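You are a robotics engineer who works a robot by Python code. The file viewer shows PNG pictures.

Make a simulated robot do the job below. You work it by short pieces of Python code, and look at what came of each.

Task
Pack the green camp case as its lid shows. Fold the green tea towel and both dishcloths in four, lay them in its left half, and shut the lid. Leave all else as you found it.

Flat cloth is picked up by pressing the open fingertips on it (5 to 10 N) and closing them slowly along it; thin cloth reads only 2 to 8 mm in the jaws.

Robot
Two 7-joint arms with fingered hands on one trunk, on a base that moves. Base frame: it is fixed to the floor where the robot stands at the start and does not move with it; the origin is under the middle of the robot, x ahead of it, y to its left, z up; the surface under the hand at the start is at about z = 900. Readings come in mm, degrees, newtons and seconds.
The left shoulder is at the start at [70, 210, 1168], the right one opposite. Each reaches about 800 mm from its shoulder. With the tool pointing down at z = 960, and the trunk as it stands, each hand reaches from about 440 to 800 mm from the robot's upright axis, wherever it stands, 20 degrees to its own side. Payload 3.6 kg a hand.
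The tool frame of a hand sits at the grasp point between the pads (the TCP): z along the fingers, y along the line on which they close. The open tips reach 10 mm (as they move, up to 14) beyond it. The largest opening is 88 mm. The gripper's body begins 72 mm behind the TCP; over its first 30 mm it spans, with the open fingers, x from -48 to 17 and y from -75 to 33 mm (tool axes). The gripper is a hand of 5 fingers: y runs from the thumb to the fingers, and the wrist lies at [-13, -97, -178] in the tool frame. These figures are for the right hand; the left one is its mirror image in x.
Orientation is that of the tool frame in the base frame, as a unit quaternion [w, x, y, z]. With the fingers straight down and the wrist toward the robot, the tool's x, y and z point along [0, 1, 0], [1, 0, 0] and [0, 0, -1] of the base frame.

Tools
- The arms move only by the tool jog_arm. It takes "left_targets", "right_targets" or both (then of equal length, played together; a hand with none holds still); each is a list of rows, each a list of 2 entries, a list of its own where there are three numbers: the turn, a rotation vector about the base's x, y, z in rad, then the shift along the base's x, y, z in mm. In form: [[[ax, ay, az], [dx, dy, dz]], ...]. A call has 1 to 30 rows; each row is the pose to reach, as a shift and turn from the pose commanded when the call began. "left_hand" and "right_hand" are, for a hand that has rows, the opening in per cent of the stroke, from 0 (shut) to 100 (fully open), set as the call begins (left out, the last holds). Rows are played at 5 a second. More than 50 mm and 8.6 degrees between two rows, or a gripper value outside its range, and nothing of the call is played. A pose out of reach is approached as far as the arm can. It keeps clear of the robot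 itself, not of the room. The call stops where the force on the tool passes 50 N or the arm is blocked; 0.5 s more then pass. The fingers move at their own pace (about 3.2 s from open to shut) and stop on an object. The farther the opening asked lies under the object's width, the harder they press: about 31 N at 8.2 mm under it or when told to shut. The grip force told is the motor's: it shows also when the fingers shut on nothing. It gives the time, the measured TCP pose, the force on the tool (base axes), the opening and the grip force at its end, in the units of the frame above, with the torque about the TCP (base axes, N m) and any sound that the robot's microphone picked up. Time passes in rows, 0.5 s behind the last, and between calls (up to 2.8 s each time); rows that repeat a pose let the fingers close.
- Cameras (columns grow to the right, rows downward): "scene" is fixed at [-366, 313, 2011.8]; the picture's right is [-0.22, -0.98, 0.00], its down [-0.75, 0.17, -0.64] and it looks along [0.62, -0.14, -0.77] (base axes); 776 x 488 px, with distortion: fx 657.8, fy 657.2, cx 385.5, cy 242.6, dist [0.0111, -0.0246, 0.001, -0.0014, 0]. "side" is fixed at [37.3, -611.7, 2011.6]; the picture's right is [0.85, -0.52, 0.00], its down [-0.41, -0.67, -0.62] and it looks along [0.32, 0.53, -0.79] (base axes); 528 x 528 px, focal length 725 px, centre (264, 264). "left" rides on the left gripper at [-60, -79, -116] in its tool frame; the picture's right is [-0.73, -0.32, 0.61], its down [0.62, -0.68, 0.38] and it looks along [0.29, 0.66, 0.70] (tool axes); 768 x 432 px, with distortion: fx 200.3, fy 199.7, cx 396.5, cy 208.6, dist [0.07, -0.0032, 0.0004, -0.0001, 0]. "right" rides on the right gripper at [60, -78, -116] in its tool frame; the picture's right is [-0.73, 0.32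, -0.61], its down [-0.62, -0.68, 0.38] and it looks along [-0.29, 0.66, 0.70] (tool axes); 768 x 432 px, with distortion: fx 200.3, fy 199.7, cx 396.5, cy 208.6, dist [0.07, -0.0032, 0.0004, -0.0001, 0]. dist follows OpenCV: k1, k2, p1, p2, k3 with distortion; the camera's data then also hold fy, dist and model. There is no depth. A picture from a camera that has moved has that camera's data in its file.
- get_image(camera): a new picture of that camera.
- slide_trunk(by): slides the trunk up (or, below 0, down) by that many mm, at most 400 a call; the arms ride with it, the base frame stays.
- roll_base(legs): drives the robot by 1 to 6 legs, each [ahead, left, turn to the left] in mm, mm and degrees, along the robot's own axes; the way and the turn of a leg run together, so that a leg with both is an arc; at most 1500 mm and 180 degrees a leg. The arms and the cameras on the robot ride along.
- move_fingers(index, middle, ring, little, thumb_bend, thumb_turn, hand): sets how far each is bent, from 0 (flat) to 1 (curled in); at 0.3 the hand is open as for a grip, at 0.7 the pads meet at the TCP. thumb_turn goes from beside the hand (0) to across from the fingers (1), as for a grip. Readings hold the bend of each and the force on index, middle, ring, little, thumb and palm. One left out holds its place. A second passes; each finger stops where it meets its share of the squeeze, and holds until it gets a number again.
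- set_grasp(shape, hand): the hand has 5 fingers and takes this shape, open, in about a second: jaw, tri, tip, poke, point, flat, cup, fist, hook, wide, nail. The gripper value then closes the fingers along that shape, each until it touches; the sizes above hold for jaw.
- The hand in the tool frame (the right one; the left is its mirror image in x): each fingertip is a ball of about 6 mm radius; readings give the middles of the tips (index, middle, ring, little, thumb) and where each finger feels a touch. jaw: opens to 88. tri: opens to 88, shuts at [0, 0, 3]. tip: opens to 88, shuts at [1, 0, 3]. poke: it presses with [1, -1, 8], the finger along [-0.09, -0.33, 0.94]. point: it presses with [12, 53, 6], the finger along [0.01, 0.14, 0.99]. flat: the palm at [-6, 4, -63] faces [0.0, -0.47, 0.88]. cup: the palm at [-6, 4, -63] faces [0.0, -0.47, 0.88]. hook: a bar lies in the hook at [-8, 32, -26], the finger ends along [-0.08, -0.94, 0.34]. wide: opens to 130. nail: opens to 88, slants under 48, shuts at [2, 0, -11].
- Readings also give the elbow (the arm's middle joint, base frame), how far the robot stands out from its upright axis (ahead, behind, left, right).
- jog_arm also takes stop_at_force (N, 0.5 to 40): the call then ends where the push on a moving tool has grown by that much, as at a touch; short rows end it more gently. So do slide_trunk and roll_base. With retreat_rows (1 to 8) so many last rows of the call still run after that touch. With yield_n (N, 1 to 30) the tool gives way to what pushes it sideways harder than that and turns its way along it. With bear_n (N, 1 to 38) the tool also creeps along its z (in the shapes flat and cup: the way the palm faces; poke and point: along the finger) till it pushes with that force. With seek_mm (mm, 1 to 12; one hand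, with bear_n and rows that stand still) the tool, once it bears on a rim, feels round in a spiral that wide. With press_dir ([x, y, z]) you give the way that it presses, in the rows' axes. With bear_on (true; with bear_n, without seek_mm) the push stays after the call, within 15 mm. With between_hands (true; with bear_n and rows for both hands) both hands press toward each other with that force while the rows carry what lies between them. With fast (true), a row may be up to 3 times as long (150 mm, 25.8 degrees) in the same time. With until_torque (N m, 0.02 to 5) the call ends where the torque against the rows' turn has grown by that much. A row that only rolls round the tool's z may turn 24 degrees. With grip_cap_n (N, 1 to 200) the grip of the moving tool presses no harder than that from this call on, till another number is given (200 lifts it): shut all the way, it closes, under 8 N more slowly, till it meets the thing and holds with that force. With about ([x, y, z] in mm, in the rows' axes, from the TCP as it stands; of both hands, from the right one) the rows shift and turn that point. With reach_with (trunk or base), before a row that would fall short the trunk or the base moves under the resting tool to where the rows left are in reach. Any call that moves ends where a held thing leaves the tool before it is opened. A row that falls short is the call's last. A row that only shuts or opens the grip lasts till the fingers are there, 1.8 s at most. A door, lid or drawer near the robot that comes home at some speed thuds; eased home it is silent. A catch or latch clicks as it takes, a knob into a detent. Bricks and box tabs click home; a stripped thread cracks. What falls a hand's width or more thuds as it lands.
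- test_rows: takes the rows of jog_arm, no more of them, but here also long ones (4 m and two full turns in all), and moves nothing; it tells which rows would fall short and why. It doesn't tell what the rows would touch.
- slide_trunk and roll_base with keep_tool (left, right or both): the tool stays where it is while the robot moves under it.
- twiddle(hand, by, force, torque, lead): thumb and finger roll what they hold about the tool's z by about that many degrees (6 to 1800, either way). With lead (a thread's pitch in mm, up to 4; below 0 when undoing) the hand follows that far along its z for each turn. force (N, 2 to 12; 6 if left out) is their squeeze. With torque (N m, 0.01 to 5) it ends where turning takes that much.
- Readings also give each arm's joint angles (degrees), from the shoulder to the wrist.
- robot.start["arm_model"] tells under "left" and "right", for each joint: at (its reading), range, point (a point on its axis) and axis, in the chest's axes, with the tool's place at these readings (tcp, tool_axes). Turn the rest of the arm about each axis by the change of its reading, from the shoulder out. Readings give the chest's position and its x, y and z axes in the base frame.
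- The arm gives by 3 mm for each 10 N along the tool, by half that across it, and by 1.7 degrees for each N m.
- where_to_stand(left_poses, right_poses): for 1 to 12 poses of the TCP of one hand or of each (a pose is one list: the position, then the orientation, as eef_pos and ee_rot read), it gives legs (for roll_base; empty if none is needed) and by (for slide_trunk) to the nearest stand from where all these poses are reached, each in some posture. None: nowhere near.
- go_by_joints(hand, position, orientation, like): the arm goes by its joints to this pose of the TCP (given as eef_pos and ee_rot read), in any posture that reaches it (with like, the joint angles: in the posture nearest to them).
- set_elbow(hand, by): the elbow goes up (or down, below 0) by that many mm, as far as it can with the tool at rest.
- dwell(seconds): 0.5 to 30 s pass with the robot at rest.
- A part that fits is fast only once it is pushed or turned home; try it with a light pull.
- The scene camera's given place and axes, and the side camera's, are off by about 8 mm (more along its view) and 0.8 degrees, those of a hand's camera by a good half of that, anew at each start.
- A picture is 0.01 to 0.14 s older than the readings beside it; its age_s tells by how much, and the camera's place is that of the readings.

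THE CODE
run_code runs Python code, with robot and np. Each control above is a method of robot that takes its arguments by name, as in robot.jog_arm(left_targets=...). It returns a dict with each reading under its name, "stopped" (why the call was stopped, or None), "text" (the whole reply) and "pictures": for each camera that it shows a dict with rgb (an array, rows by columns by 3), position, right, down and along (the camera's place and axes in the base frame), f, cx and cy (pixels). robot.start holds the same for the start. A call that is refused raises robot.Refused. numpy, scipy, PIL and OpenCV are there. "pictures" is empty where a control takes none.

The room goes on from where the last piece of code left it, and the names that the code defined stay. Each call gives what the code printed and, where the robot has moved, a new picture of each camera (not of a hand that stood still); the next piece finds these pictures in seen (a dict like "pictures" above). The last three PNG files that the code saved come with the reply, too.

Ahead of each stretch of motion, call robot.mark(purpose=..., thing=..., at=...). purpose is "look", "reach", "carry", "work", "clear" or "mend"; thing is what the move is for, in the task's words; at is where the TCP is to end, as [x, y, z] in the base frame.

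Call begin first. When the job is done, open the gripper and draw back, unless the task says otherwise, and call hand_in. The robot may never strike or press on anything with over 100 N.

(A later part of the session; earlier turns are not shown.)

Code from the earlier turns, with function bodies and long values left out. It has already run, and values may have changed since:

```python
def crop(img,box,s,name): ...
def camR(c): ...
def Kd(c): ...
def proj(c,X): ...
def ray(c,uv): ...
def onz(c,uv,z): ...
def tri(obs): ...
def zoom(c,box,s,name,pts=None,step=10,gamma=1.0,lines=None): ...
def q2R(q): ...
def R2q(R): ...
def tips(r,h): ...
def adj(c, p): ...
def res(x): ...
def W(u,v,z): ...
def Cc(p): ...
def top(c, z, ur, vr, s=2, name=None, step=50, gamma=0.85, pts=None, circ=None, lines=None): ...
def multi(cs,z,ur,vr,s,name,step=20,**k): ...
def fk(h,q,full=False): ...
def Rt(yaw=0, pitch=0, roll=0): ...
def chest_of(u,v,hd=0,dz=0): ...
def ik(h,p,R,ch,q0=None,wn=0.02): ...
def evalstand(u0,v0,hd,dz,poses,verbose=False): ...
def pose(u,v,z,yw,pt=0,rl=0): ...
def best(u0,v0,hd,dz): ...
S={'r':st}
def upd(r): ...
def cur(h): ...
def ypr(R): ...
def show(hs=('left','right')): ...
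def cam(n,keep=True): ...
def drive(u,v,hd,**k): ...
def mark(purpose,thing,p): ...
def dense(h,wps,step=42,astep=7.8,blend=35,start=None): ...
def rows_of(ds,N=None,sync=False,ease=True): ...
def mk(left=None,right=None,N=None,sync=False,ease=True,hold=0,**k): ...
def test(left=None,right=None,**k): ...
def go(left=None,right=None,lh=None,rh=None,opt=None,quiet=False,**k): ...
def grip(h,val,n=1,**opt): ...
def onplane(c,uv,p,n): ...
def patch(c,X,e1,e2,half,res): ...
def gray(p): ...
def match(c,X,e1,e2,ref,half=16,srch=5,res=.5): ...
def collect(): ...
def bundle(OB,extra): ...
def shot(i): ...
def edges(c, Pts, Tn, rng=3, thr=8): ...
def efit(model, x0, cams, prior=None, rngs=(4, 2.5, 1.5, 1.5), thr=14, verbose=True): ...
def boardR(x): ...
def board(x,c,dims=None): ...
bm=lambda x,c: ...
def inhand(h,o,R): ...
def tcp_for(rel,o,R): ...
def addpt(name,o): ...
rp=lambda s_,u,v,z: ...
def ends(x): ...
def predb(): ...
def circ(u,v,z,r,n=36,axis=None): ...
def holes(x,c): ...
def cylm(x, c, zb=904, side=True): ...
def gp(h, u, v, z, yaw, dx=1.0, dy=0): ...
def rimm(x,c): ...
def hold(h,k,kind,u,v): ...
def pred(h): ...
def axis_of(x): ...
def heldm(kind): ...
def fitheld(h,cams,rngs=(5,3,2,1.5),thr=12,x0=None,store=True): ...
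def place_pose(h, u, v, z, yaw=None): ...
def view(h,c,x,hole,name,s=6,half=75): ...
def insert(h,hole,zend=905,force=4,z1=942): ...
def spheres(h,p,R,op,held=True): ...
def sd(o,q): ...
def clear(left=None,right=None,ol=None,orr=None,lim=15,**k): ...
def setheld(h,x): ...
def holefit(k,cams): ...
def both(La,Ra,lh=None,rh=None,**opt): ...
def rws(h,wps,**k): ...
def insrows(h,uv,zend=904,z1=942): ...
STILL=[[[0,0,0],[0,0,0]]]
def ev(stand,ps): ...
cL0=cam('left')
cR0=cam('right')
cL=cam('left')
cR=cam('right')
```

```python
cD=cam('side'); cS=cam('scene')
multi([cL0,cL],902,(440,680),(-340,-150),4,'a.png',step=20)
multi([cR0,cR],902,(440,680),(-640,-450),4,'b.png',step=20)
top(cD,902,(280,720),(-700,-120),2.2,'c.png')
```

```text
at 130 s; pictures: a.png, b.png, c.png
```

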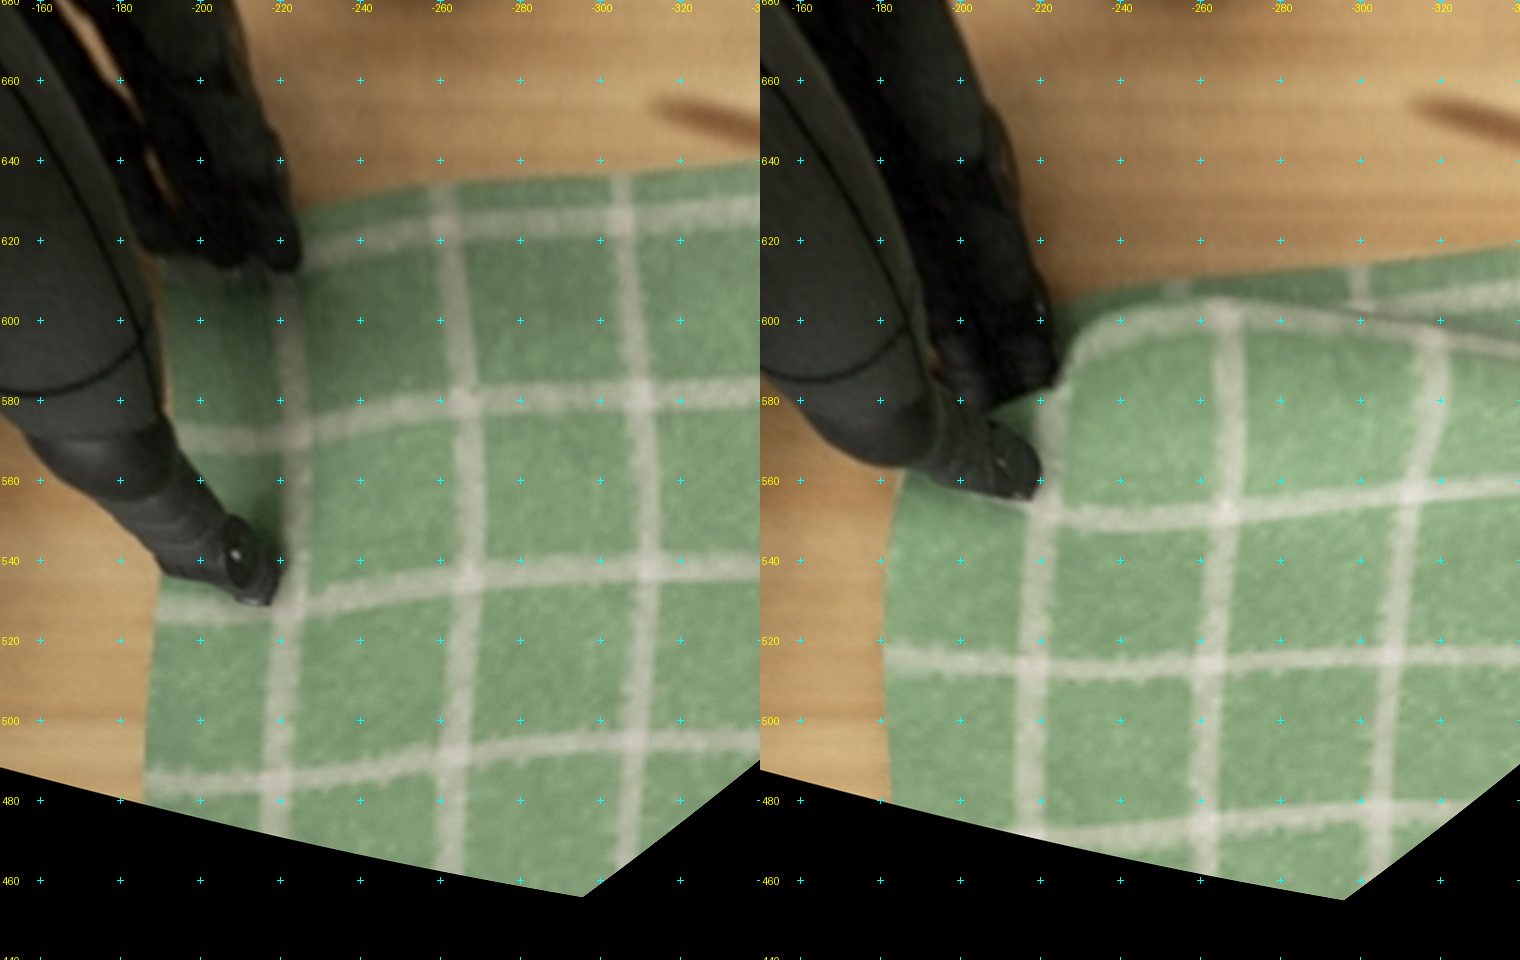

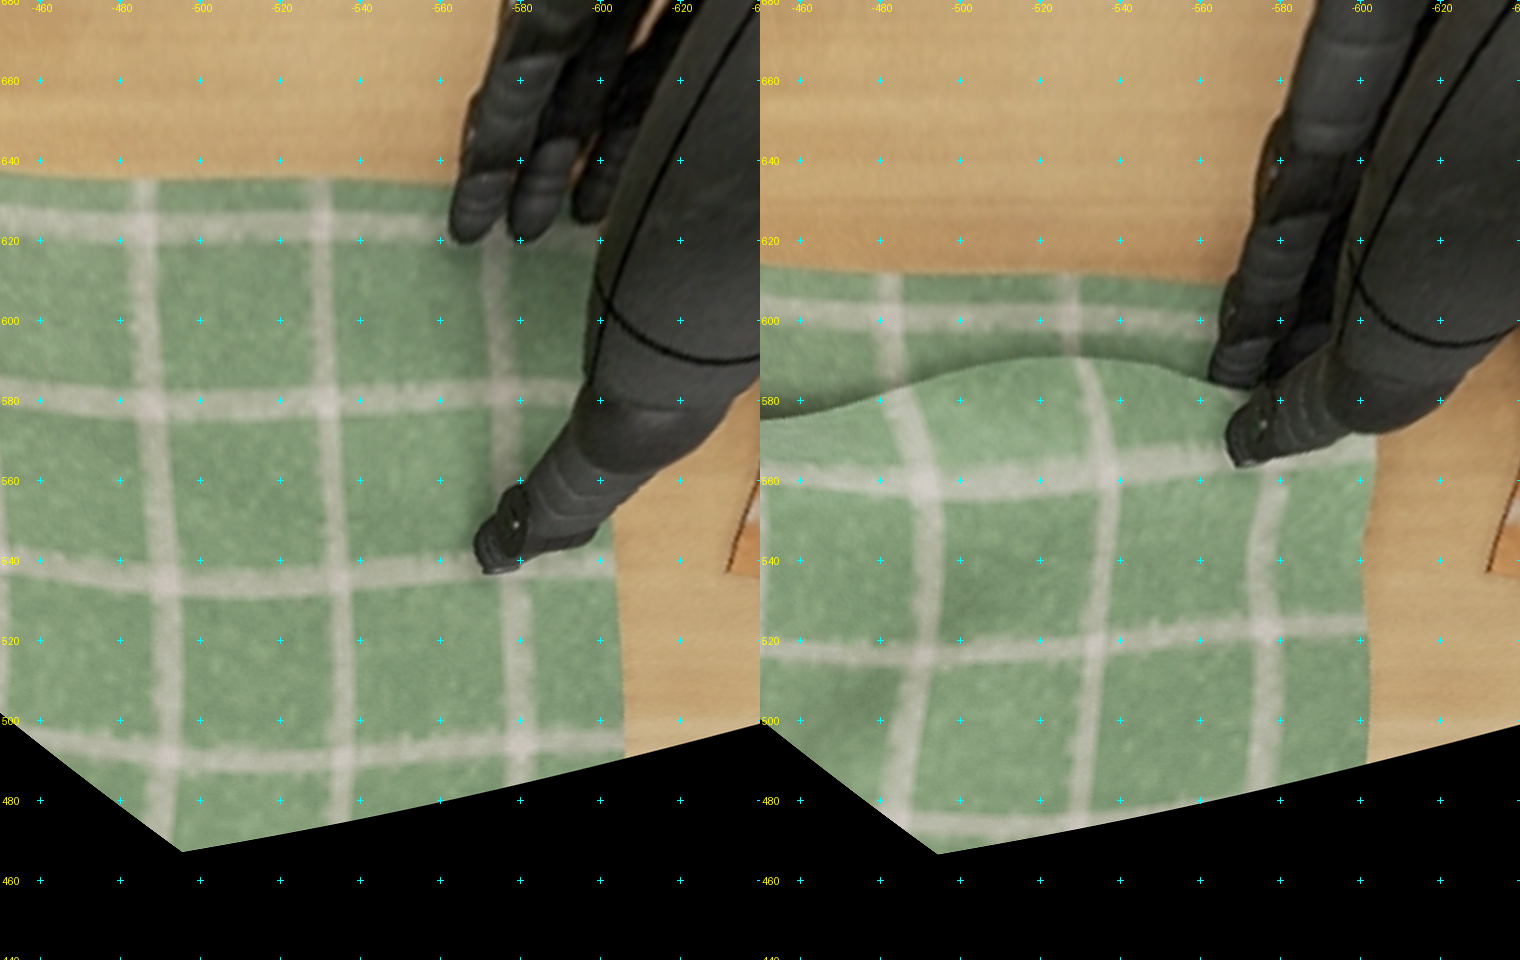

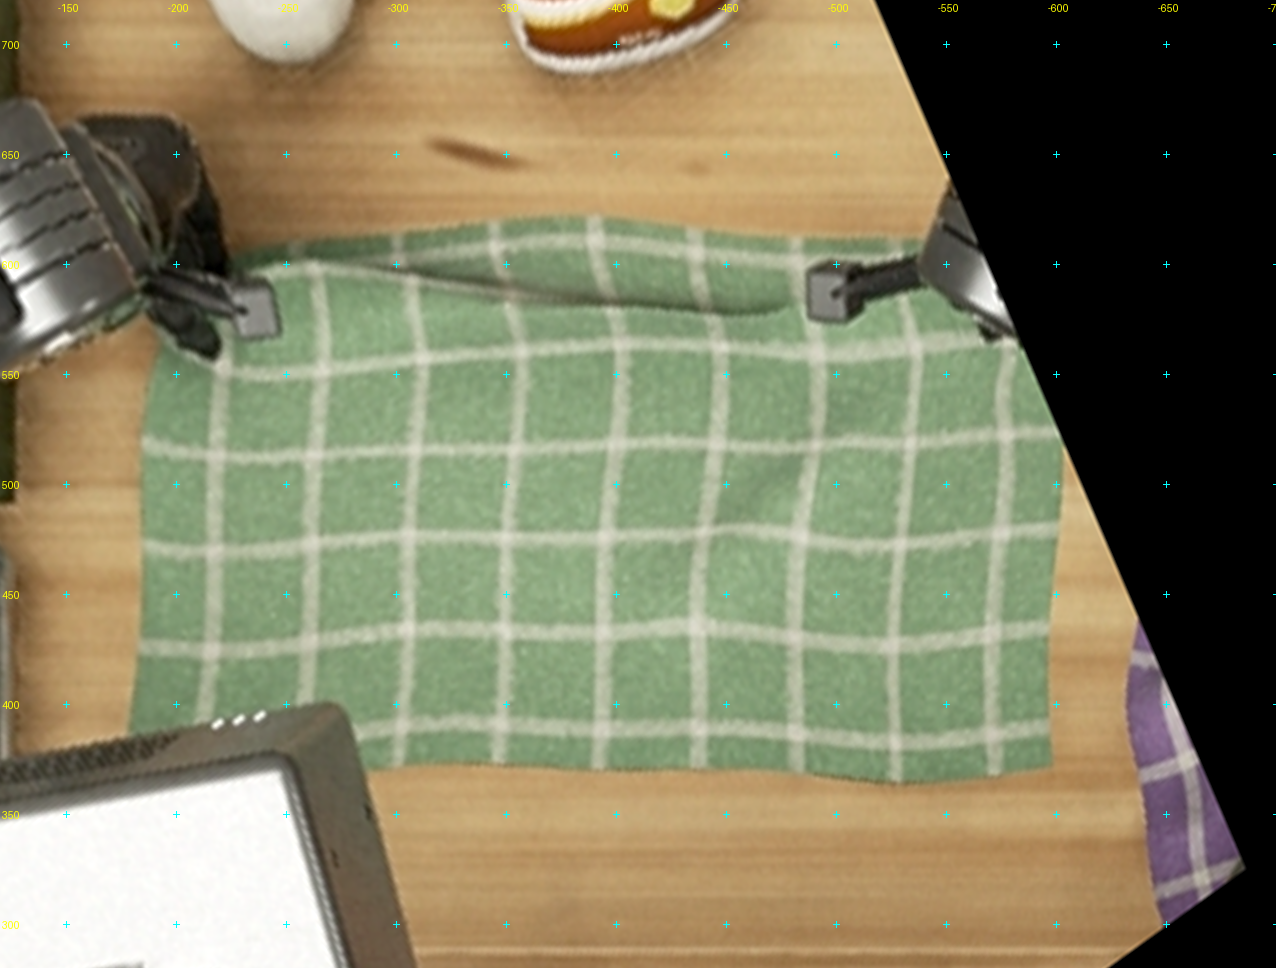

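```python
mark('work','green tea towel',(550,-217,960))
La=rws('left',[(560,-217,960)],step=12); Ra=rws('right',[(565,-571,960)],step=12)
r=both(STILL*2+La,STILL*2+Ra,lh=0,rh=0,grip_cap_n=16)
print(S['r']['left_fingertips'],S['r']['right_fingertips'])
cL=cam('left'); cR=cam('right')
zoom(cL,(320,170,500,350),5,'a.png',step=0,gamma=.8); zoom(cR,(290,170,470,350),5,'b.png',step=0,gamma=.8)
```

```text
t 132.6 stopped None base [ -73.4 -394.7] -0.4 chest z 1249.7 []
  left [ 561.2 -216.5  956.3] [-1.1  1.  -0.1] F [ 0.4 -0.6 -0.7] T [-0.0, -0.01, -0.02] open 0.0 grip 16.5 ff [0.1, 0.0, 0.0, 0.1, 0.0, 0.0] q [85.0, 40.0, -104.0, 87.0, 51.0, -51.0, 66.0] elb [ 254.  -10. 1221.]
  right [ 566.1 -571.9  955.6] [ 1.2  1.1 -0.1] F [-0.   0.4 -0.2] T [0.02, 0.0, -0.01] open 0.0 grip 16.1 ff [0.0, 0.1, 0.0, 0.0, 0.1, 0.0] q [85.0, 38.0, -103.0, 85.0, 52.0, -50.0, 64.0] elb [ 253. -772. 1220.]
[[-8.7, 5.4, 4.1], [9.9, -2.9, 3.7], [23.8, -1.3, -0.5], [34.2, 18.1, -10.3], [-4.0, -4.5, 0.9]] [[5.8, 0.8, 2.7], [-8.9, -1.3, 3.5], [-23.2, -2.3, -0.8], [-35.8, 0.0, -10.1], [0.0, -12.6, 1.9]]
at 133 s; pictures: scene, right, left, side, a.png, b.png
```

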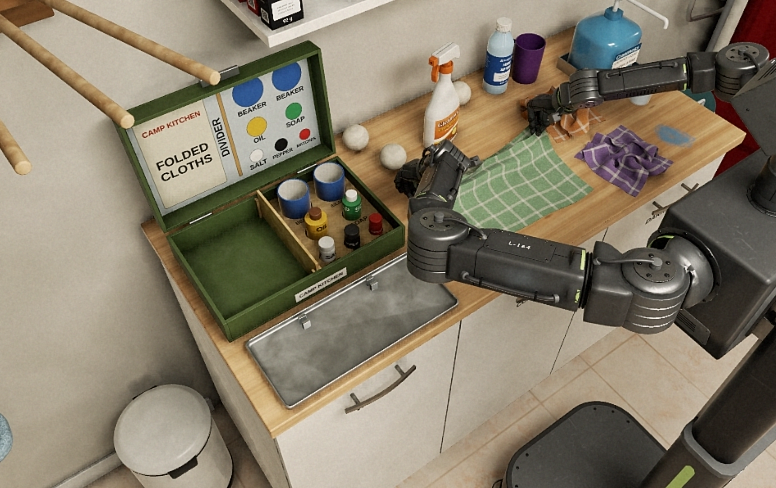

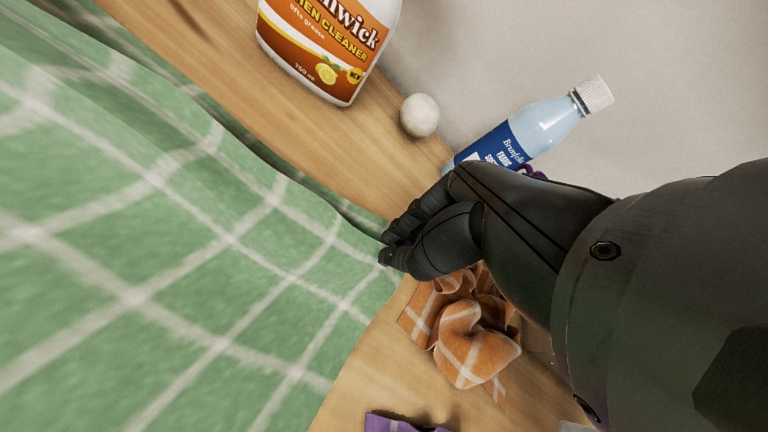

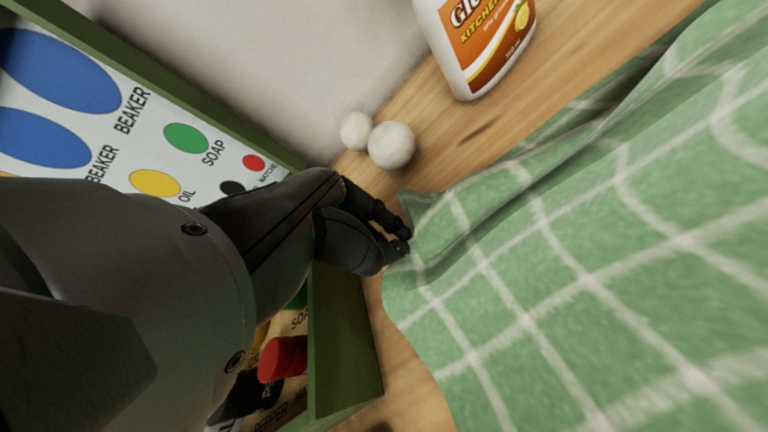

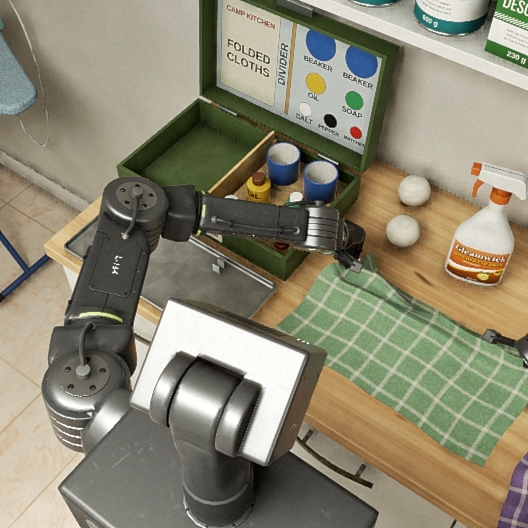

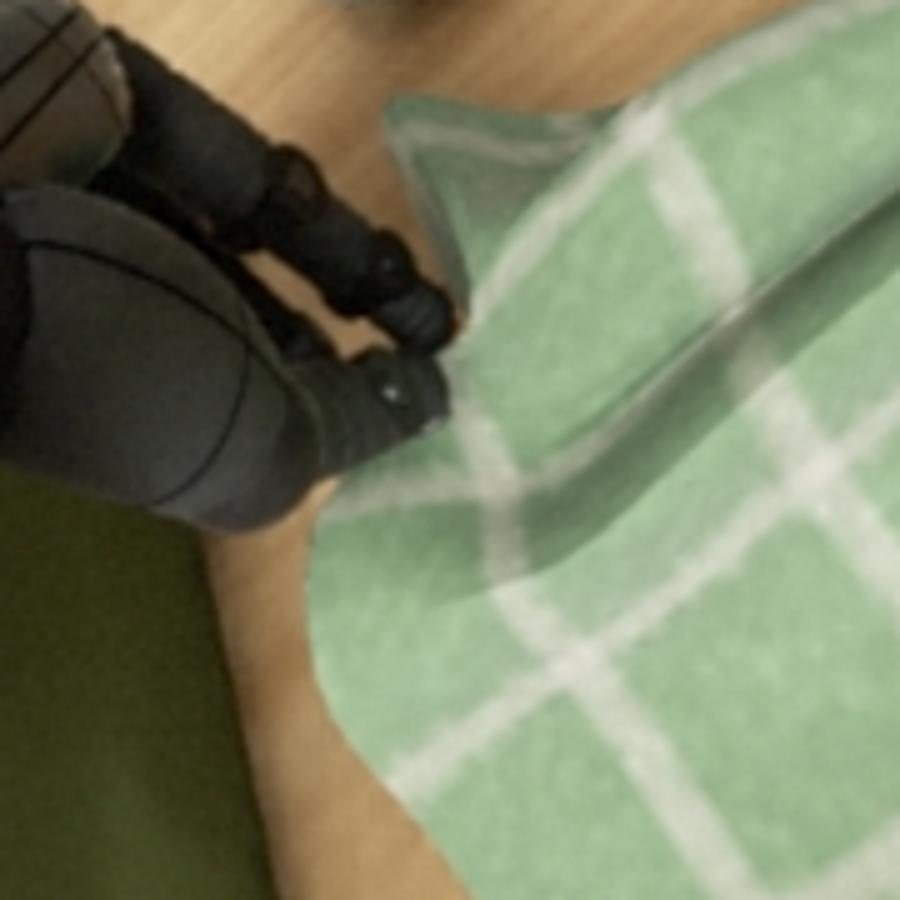

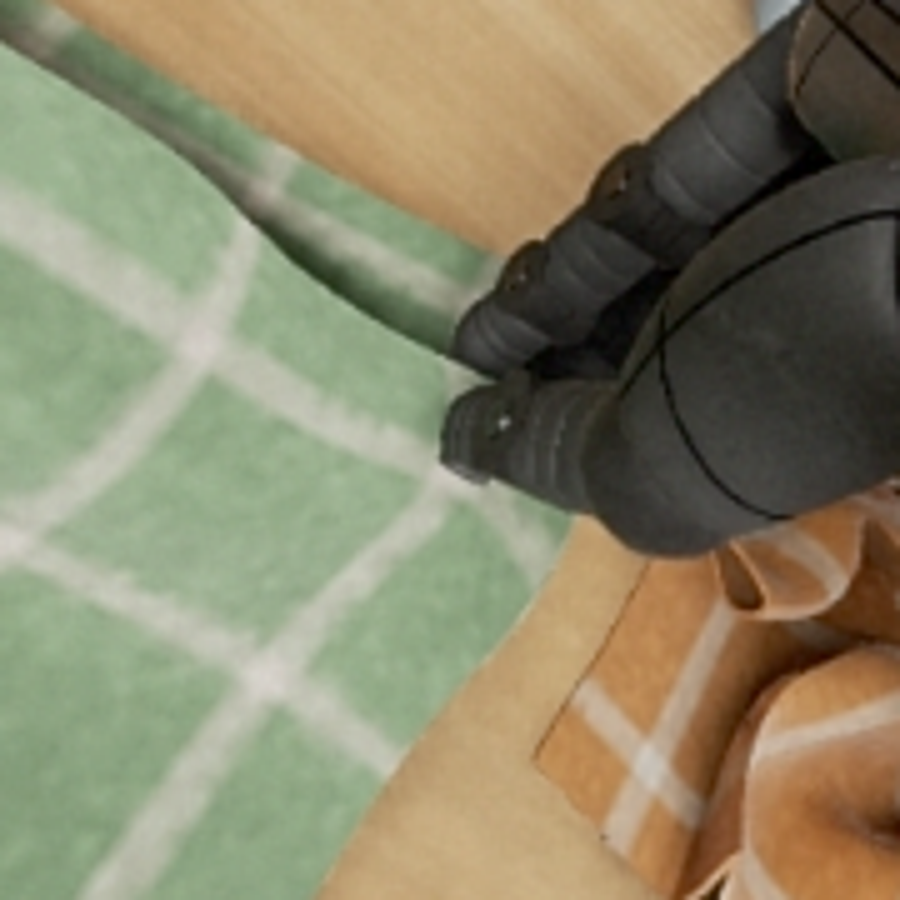

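```python
cD=cam('side'); cS=cam('scene')
zoom(cD,(290,220,528,470),5,'a.png',step=0,gamma=.8); zoom(cS,(390,90,610,250),6,'b.png',step=0,gamma=.8)
```

```text
at 133 s; pictures: a.png, b.png
```

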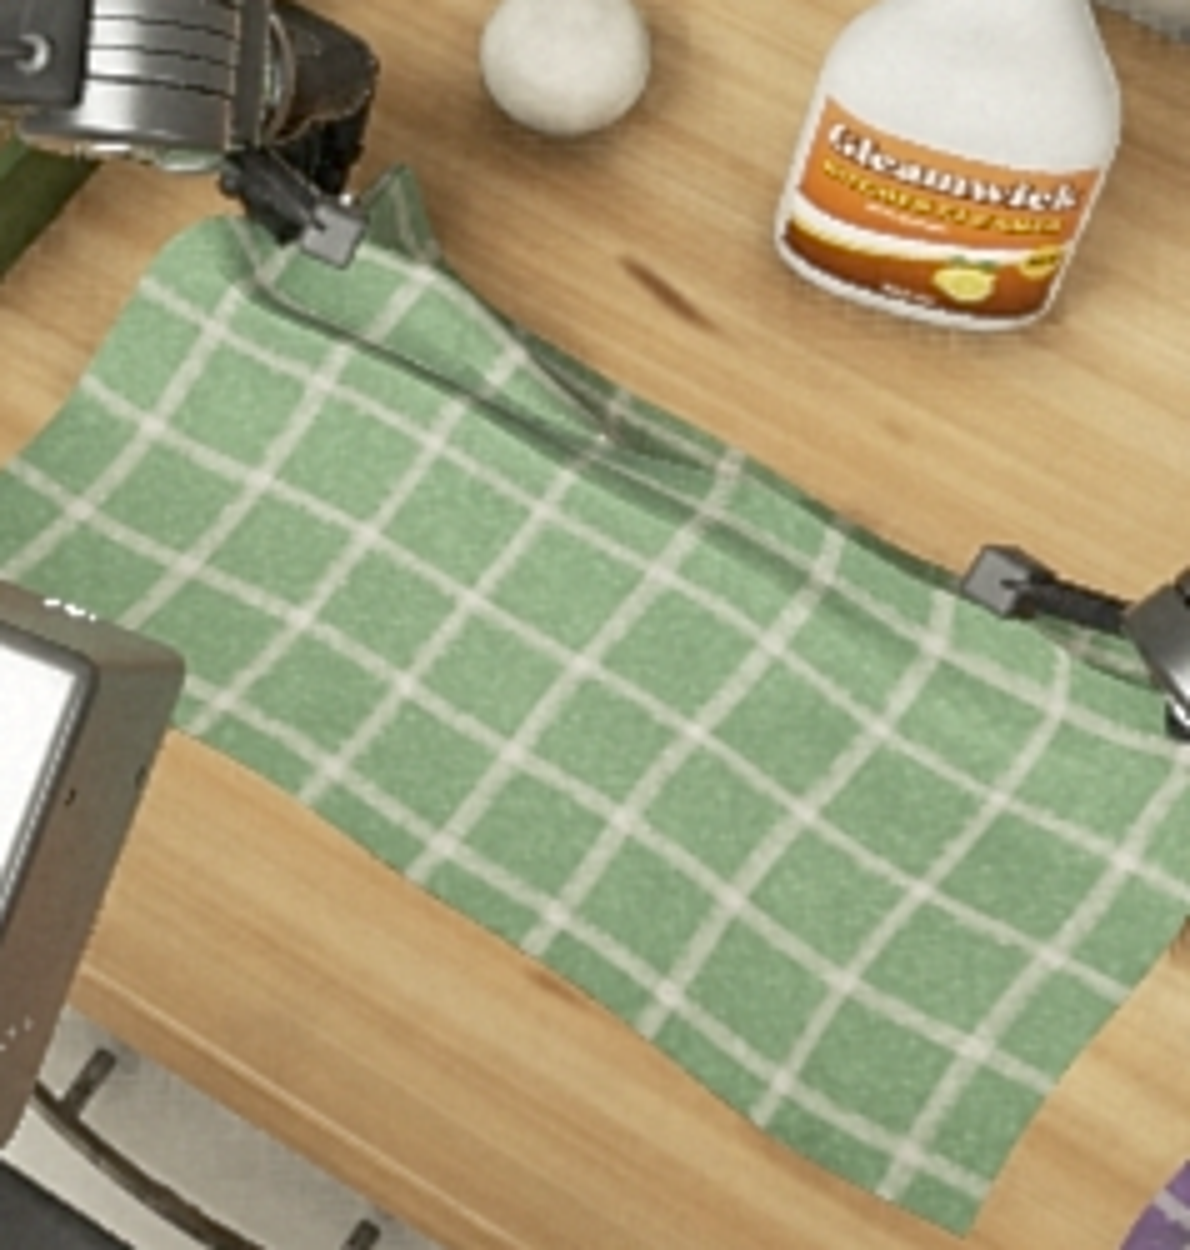

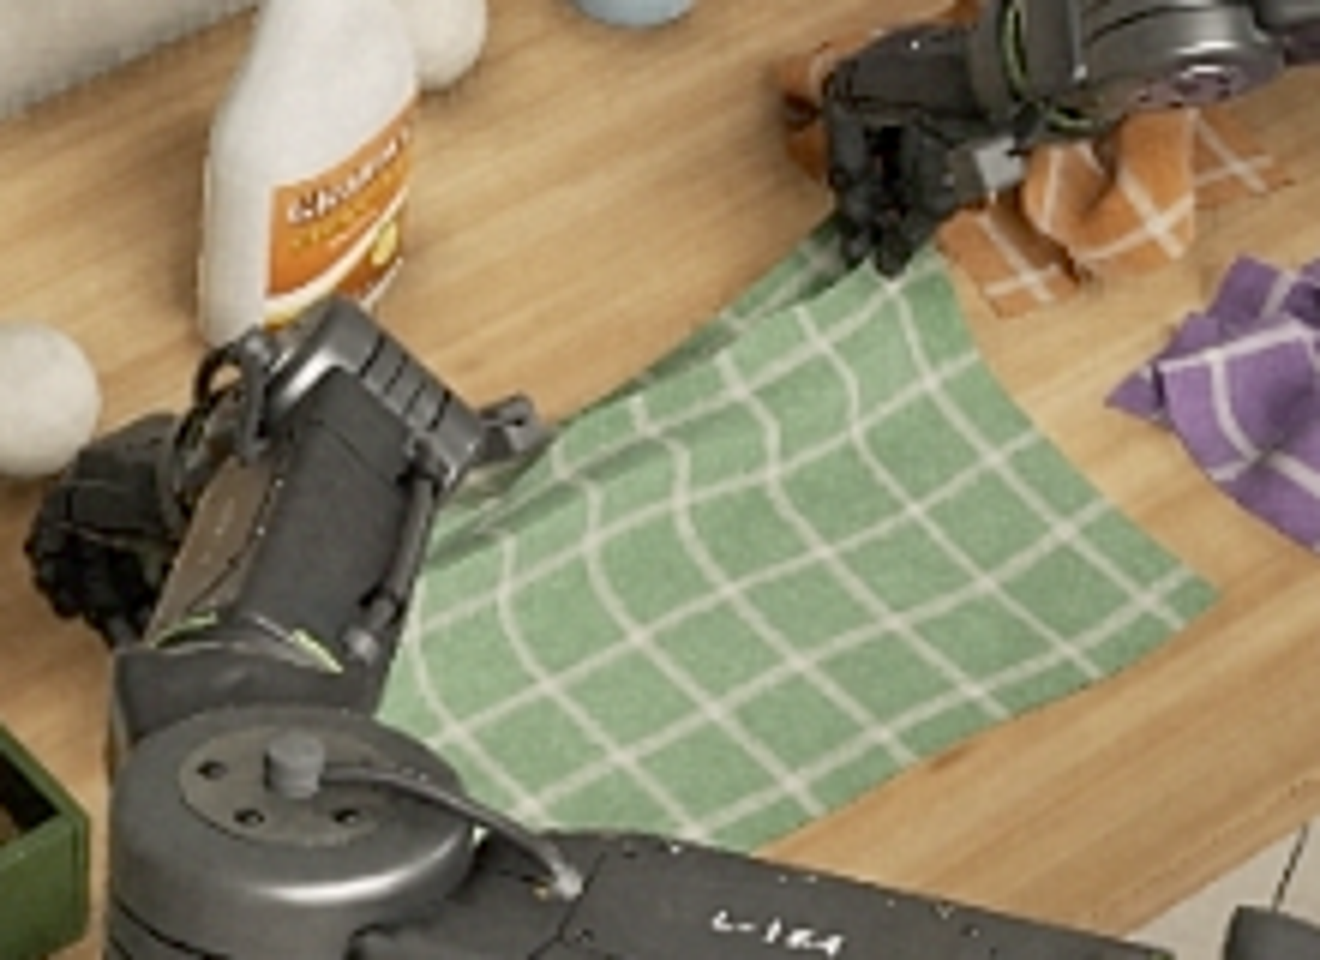

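```python
PL=[(535,-216.5,1060,-1,10),(545,-216.5,1172,-1,20)]; PR=[(538,-572,1060,1,10),(547,-572,1172,1,20)]
clear(PL,PR,step=24,blend=40)
test([(535,-216.5,1060,-1,10),(545,-216.5,1172,-1,20),(380,-216.5,1000,-15,0),(490,-216.5,915,-1,0)],[(538,-572,1060,1,10),(547,-572,1172,1,20),(380,-572,1000,15,0),(490,-572,915,1,0)])
mark('work','green tea towel',(545,-216,1172))
r=go(PL,PR,step=24,blend=40)
print(S['r']['left_fingertips'],S['r']['right_fingertips'])
cL=cam('left'); cR=cam('right'); cD=cam('side'); cS=cam('scene')
zoom(cD,(280,160,528,470),4,'a.png',step=0,gamma=.8); zoom(cS,(380,40,620,260),5,'b.png',step=0,gamma=.8)
```

```text
11 rows; hands apart 195 {}
every row is in reach
15 rows: every row is in reach
left fingertips at the last pose, as now bent (base frame): [[544.0, -18.0, 910.0], [529.0, -3.0, 911.0], [526.0, 10.0, 914.0], [538.0, 28.0, 924.0], [532.0, -16.0, 913.0]]
right fingertips at the last pose, as now bent (base frame): [[671.0, -334.0, 911.0], [675.0, -349.0, 910.0], [680.0, -362.0, 914.0], [687.0, -373.0, 924.0], [660.0, -345.0, 912.0]]
t 135.7 stopped None base [ -73.4 -394.7] -0.4 chest z 1249.0 []
  left [ 545.5 -216.5 1171.8] [-0.9 20.1 -0.1] F [-0.4 -1.7 -2.5] T [0.09, -0.27, 0.14] open 0.0 grip 15.4 ff [0.0, 0.0, 0.1, 0.1, 0.0, 0.0] q [103.0, 50.0, -96.0, 109.0, 47.0, -64.0, 70.0] elb [ 214.   33. 1296.]
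  right [ 546.7 -572.  1171.4] [ 0.7 19.7  0.5] F [-0.5 -0.6 -0.9] T [0.12, -0.11, 0.06] open 0.0 grip 16.2 ff [0.0, 0.1, 0.0, 0.0, 0.1, 0.0] q [104.0, 50.0, -96.0, 108.0, 48.0, -63.0, 70.0] elb [ 212. -818. 1298.]
[[-8.7, 5.4, 4.1], [9.9, -2.9, 3.7], [23.8, -1.3, -0.5], [35.5, 10.5, -10.9], [-4.0, -4.5, 0.9]] [[5.8, 0.8, 2.7], [-8.9, -1.3, 3.5], [-23.2, -2.3, -0.8], [-35.8, 0.0, -10.1], [0.0, -12.6, 1.9]]
at 136 s; pictures: scene, right, left, side, a.png, b.png
```

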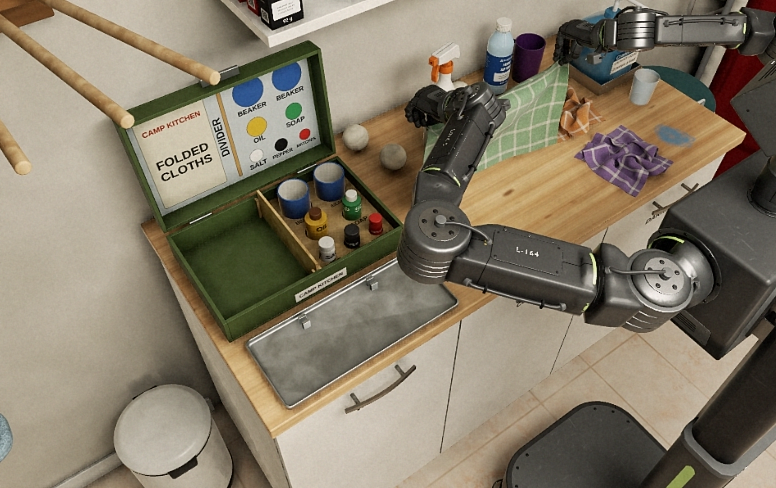

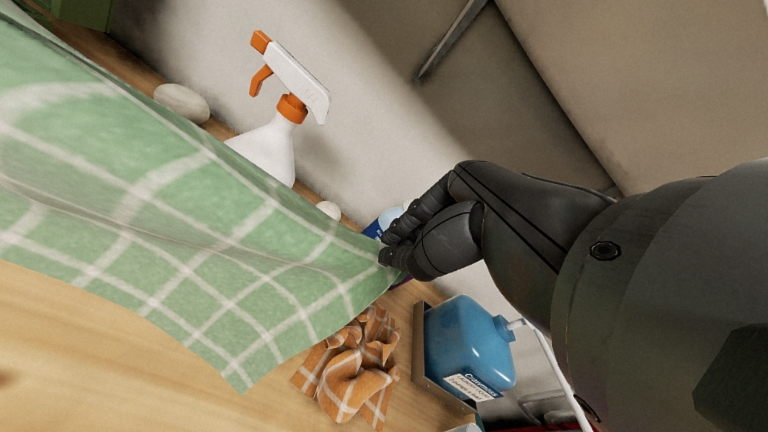

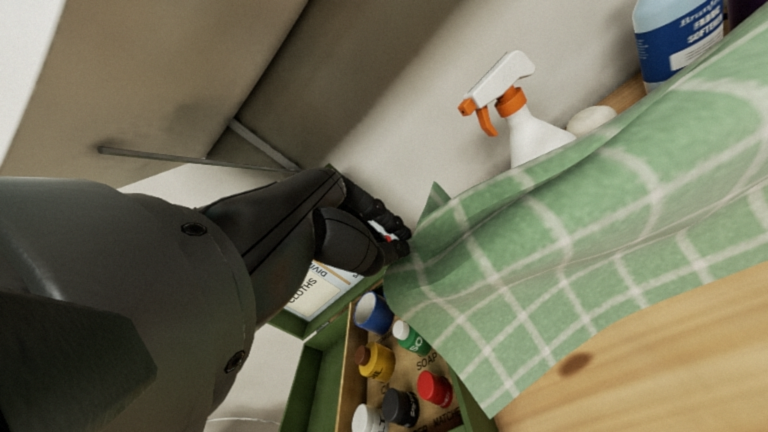

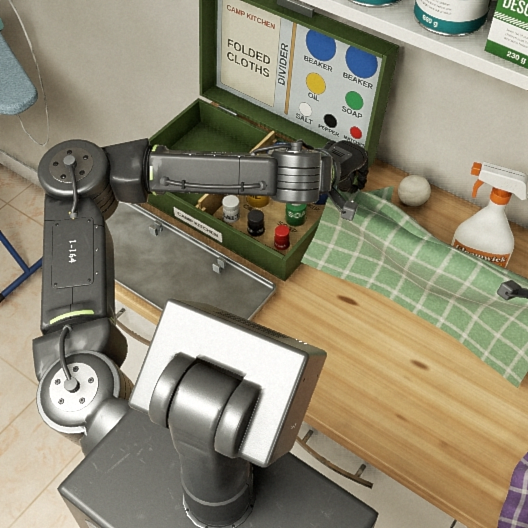

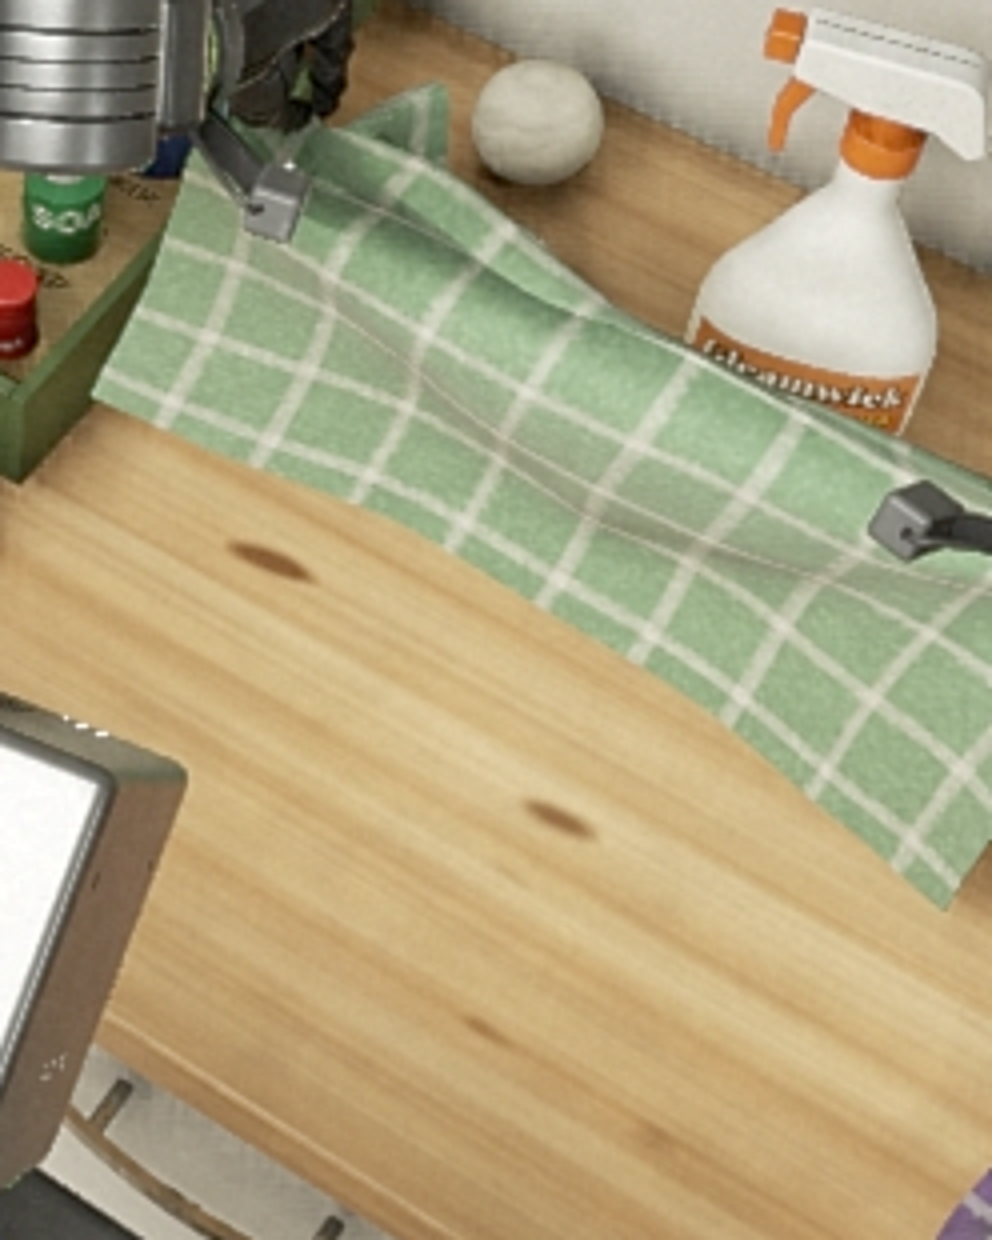

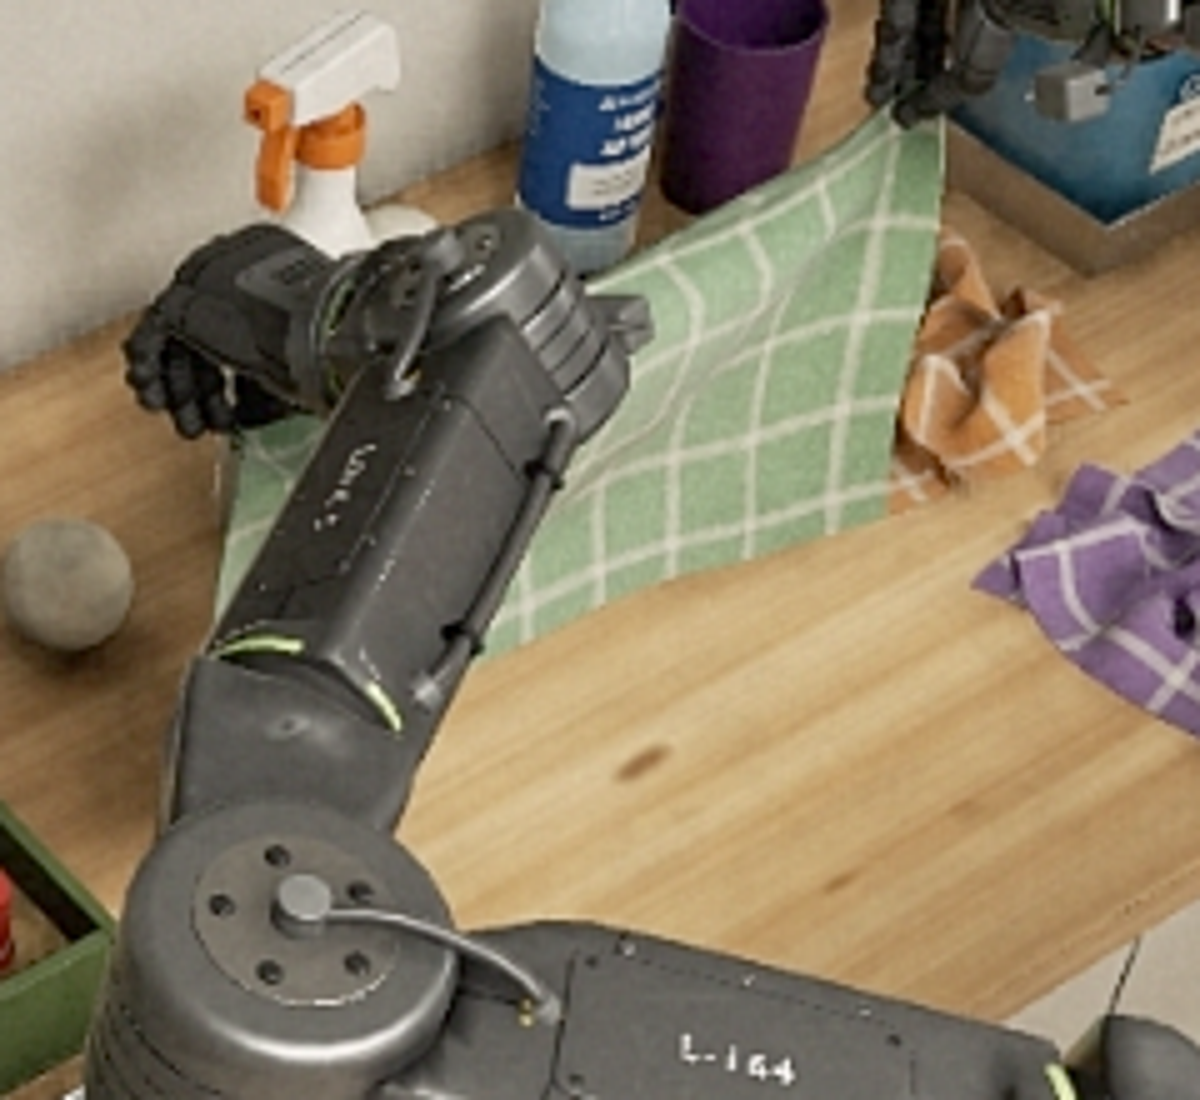

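```python
def T3(*o):
    X,e=tri(list(o)); print(Cc(X),e); return Cc(X)
T3((cD,(303.5,259.5)),(cL,(490,418)))
T3((cD,(516.5,387)),(cR,(243,394)),(cS,(557.5,142.5)))
T3((cD,(391,181.5)),(cL,(434,181)))
zoom(cL,(380,100,768,432),3,'a.png',step=20,gamma=.9); zoom(cR,(0,100,420,432),3,'b.png',step=20,gamma=.9)
```

```text
[ 484.  -169.2 1007.4] [0.2, 0.5]
[ 497.  -576.5  962.5] [0.6, 3.0, 0.8]
[ 578.2 -267.2 1176.9] [2.3, 4.4]
at 136 s; pictures: a.png, b.png
```

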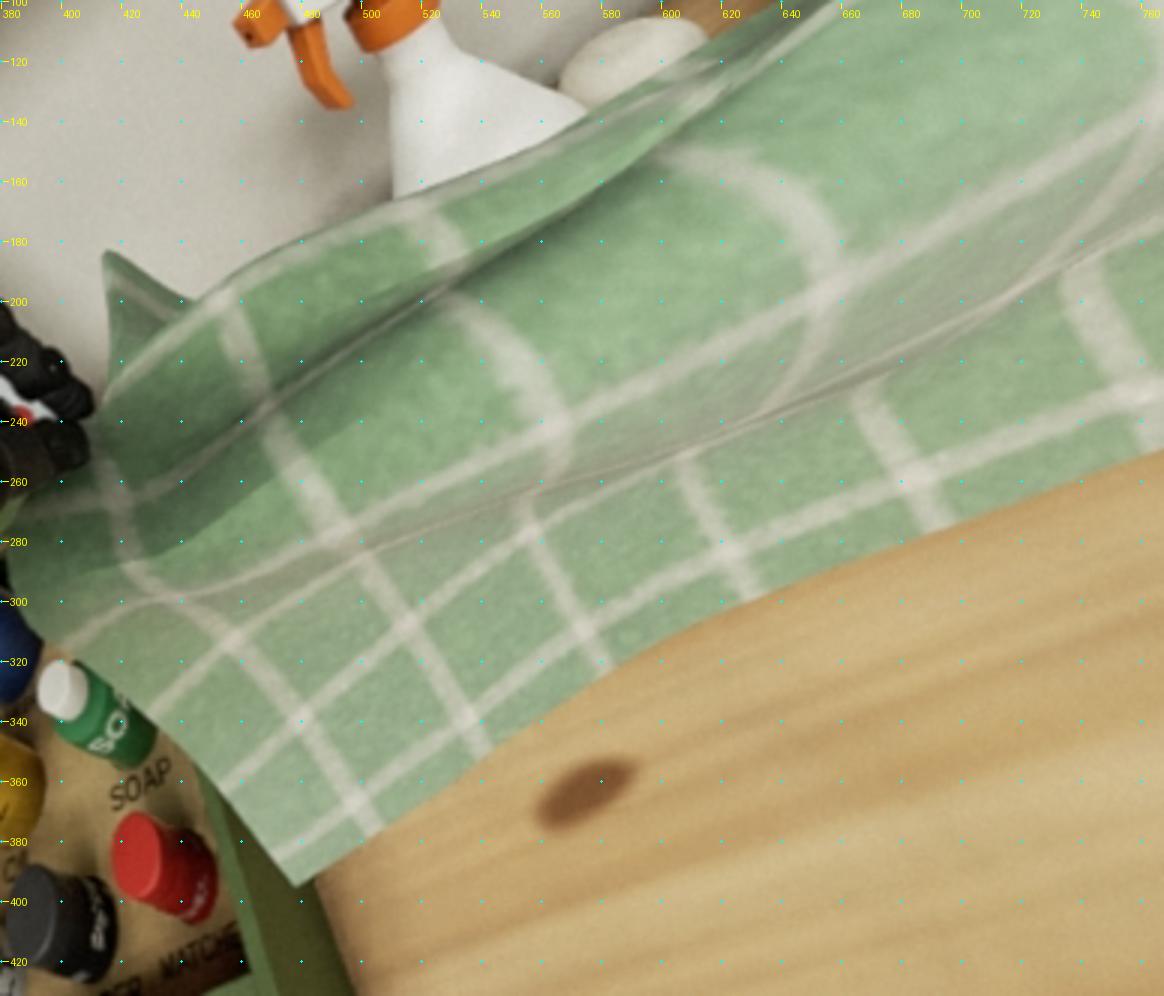

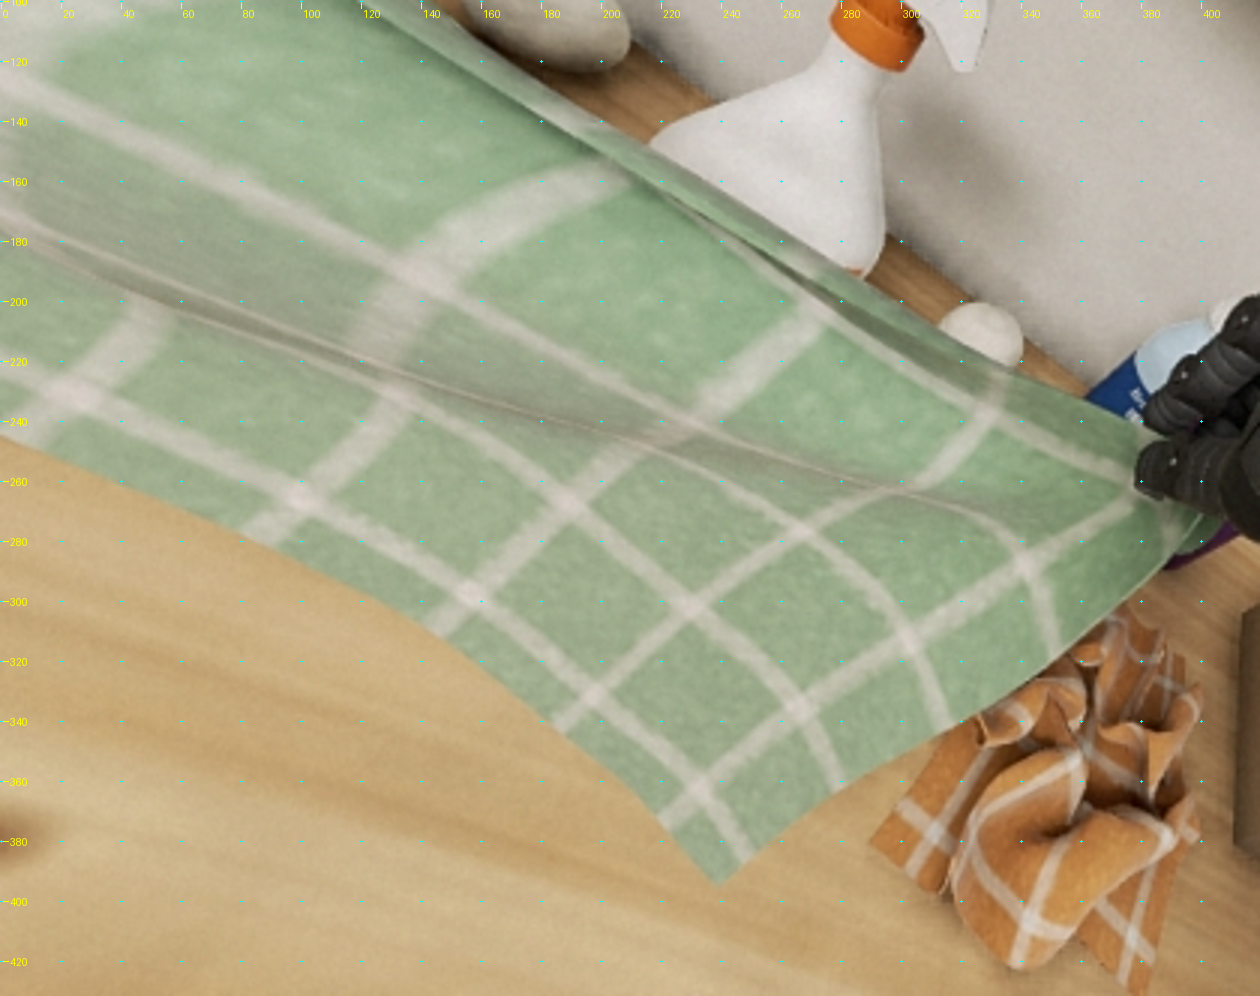

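```python
def snap():
    global cL,cR,cD,cS
    cL=cam('left'); cR=cam('right'); cD=cam('side'); cS=cam('scene')
snap()
zoom(cL,(380,100,768,432),3,'a.png',step=20,gamma=.9); zoom(cR,(0,100,420,432),3,'b.png',step=20,gamma=.9); zoom(cD,(280,160,528,420),4,'c.png',step=20,gamma=.9)
```

```text
at 138 s; pictures: a.png, b.png, c.png
```

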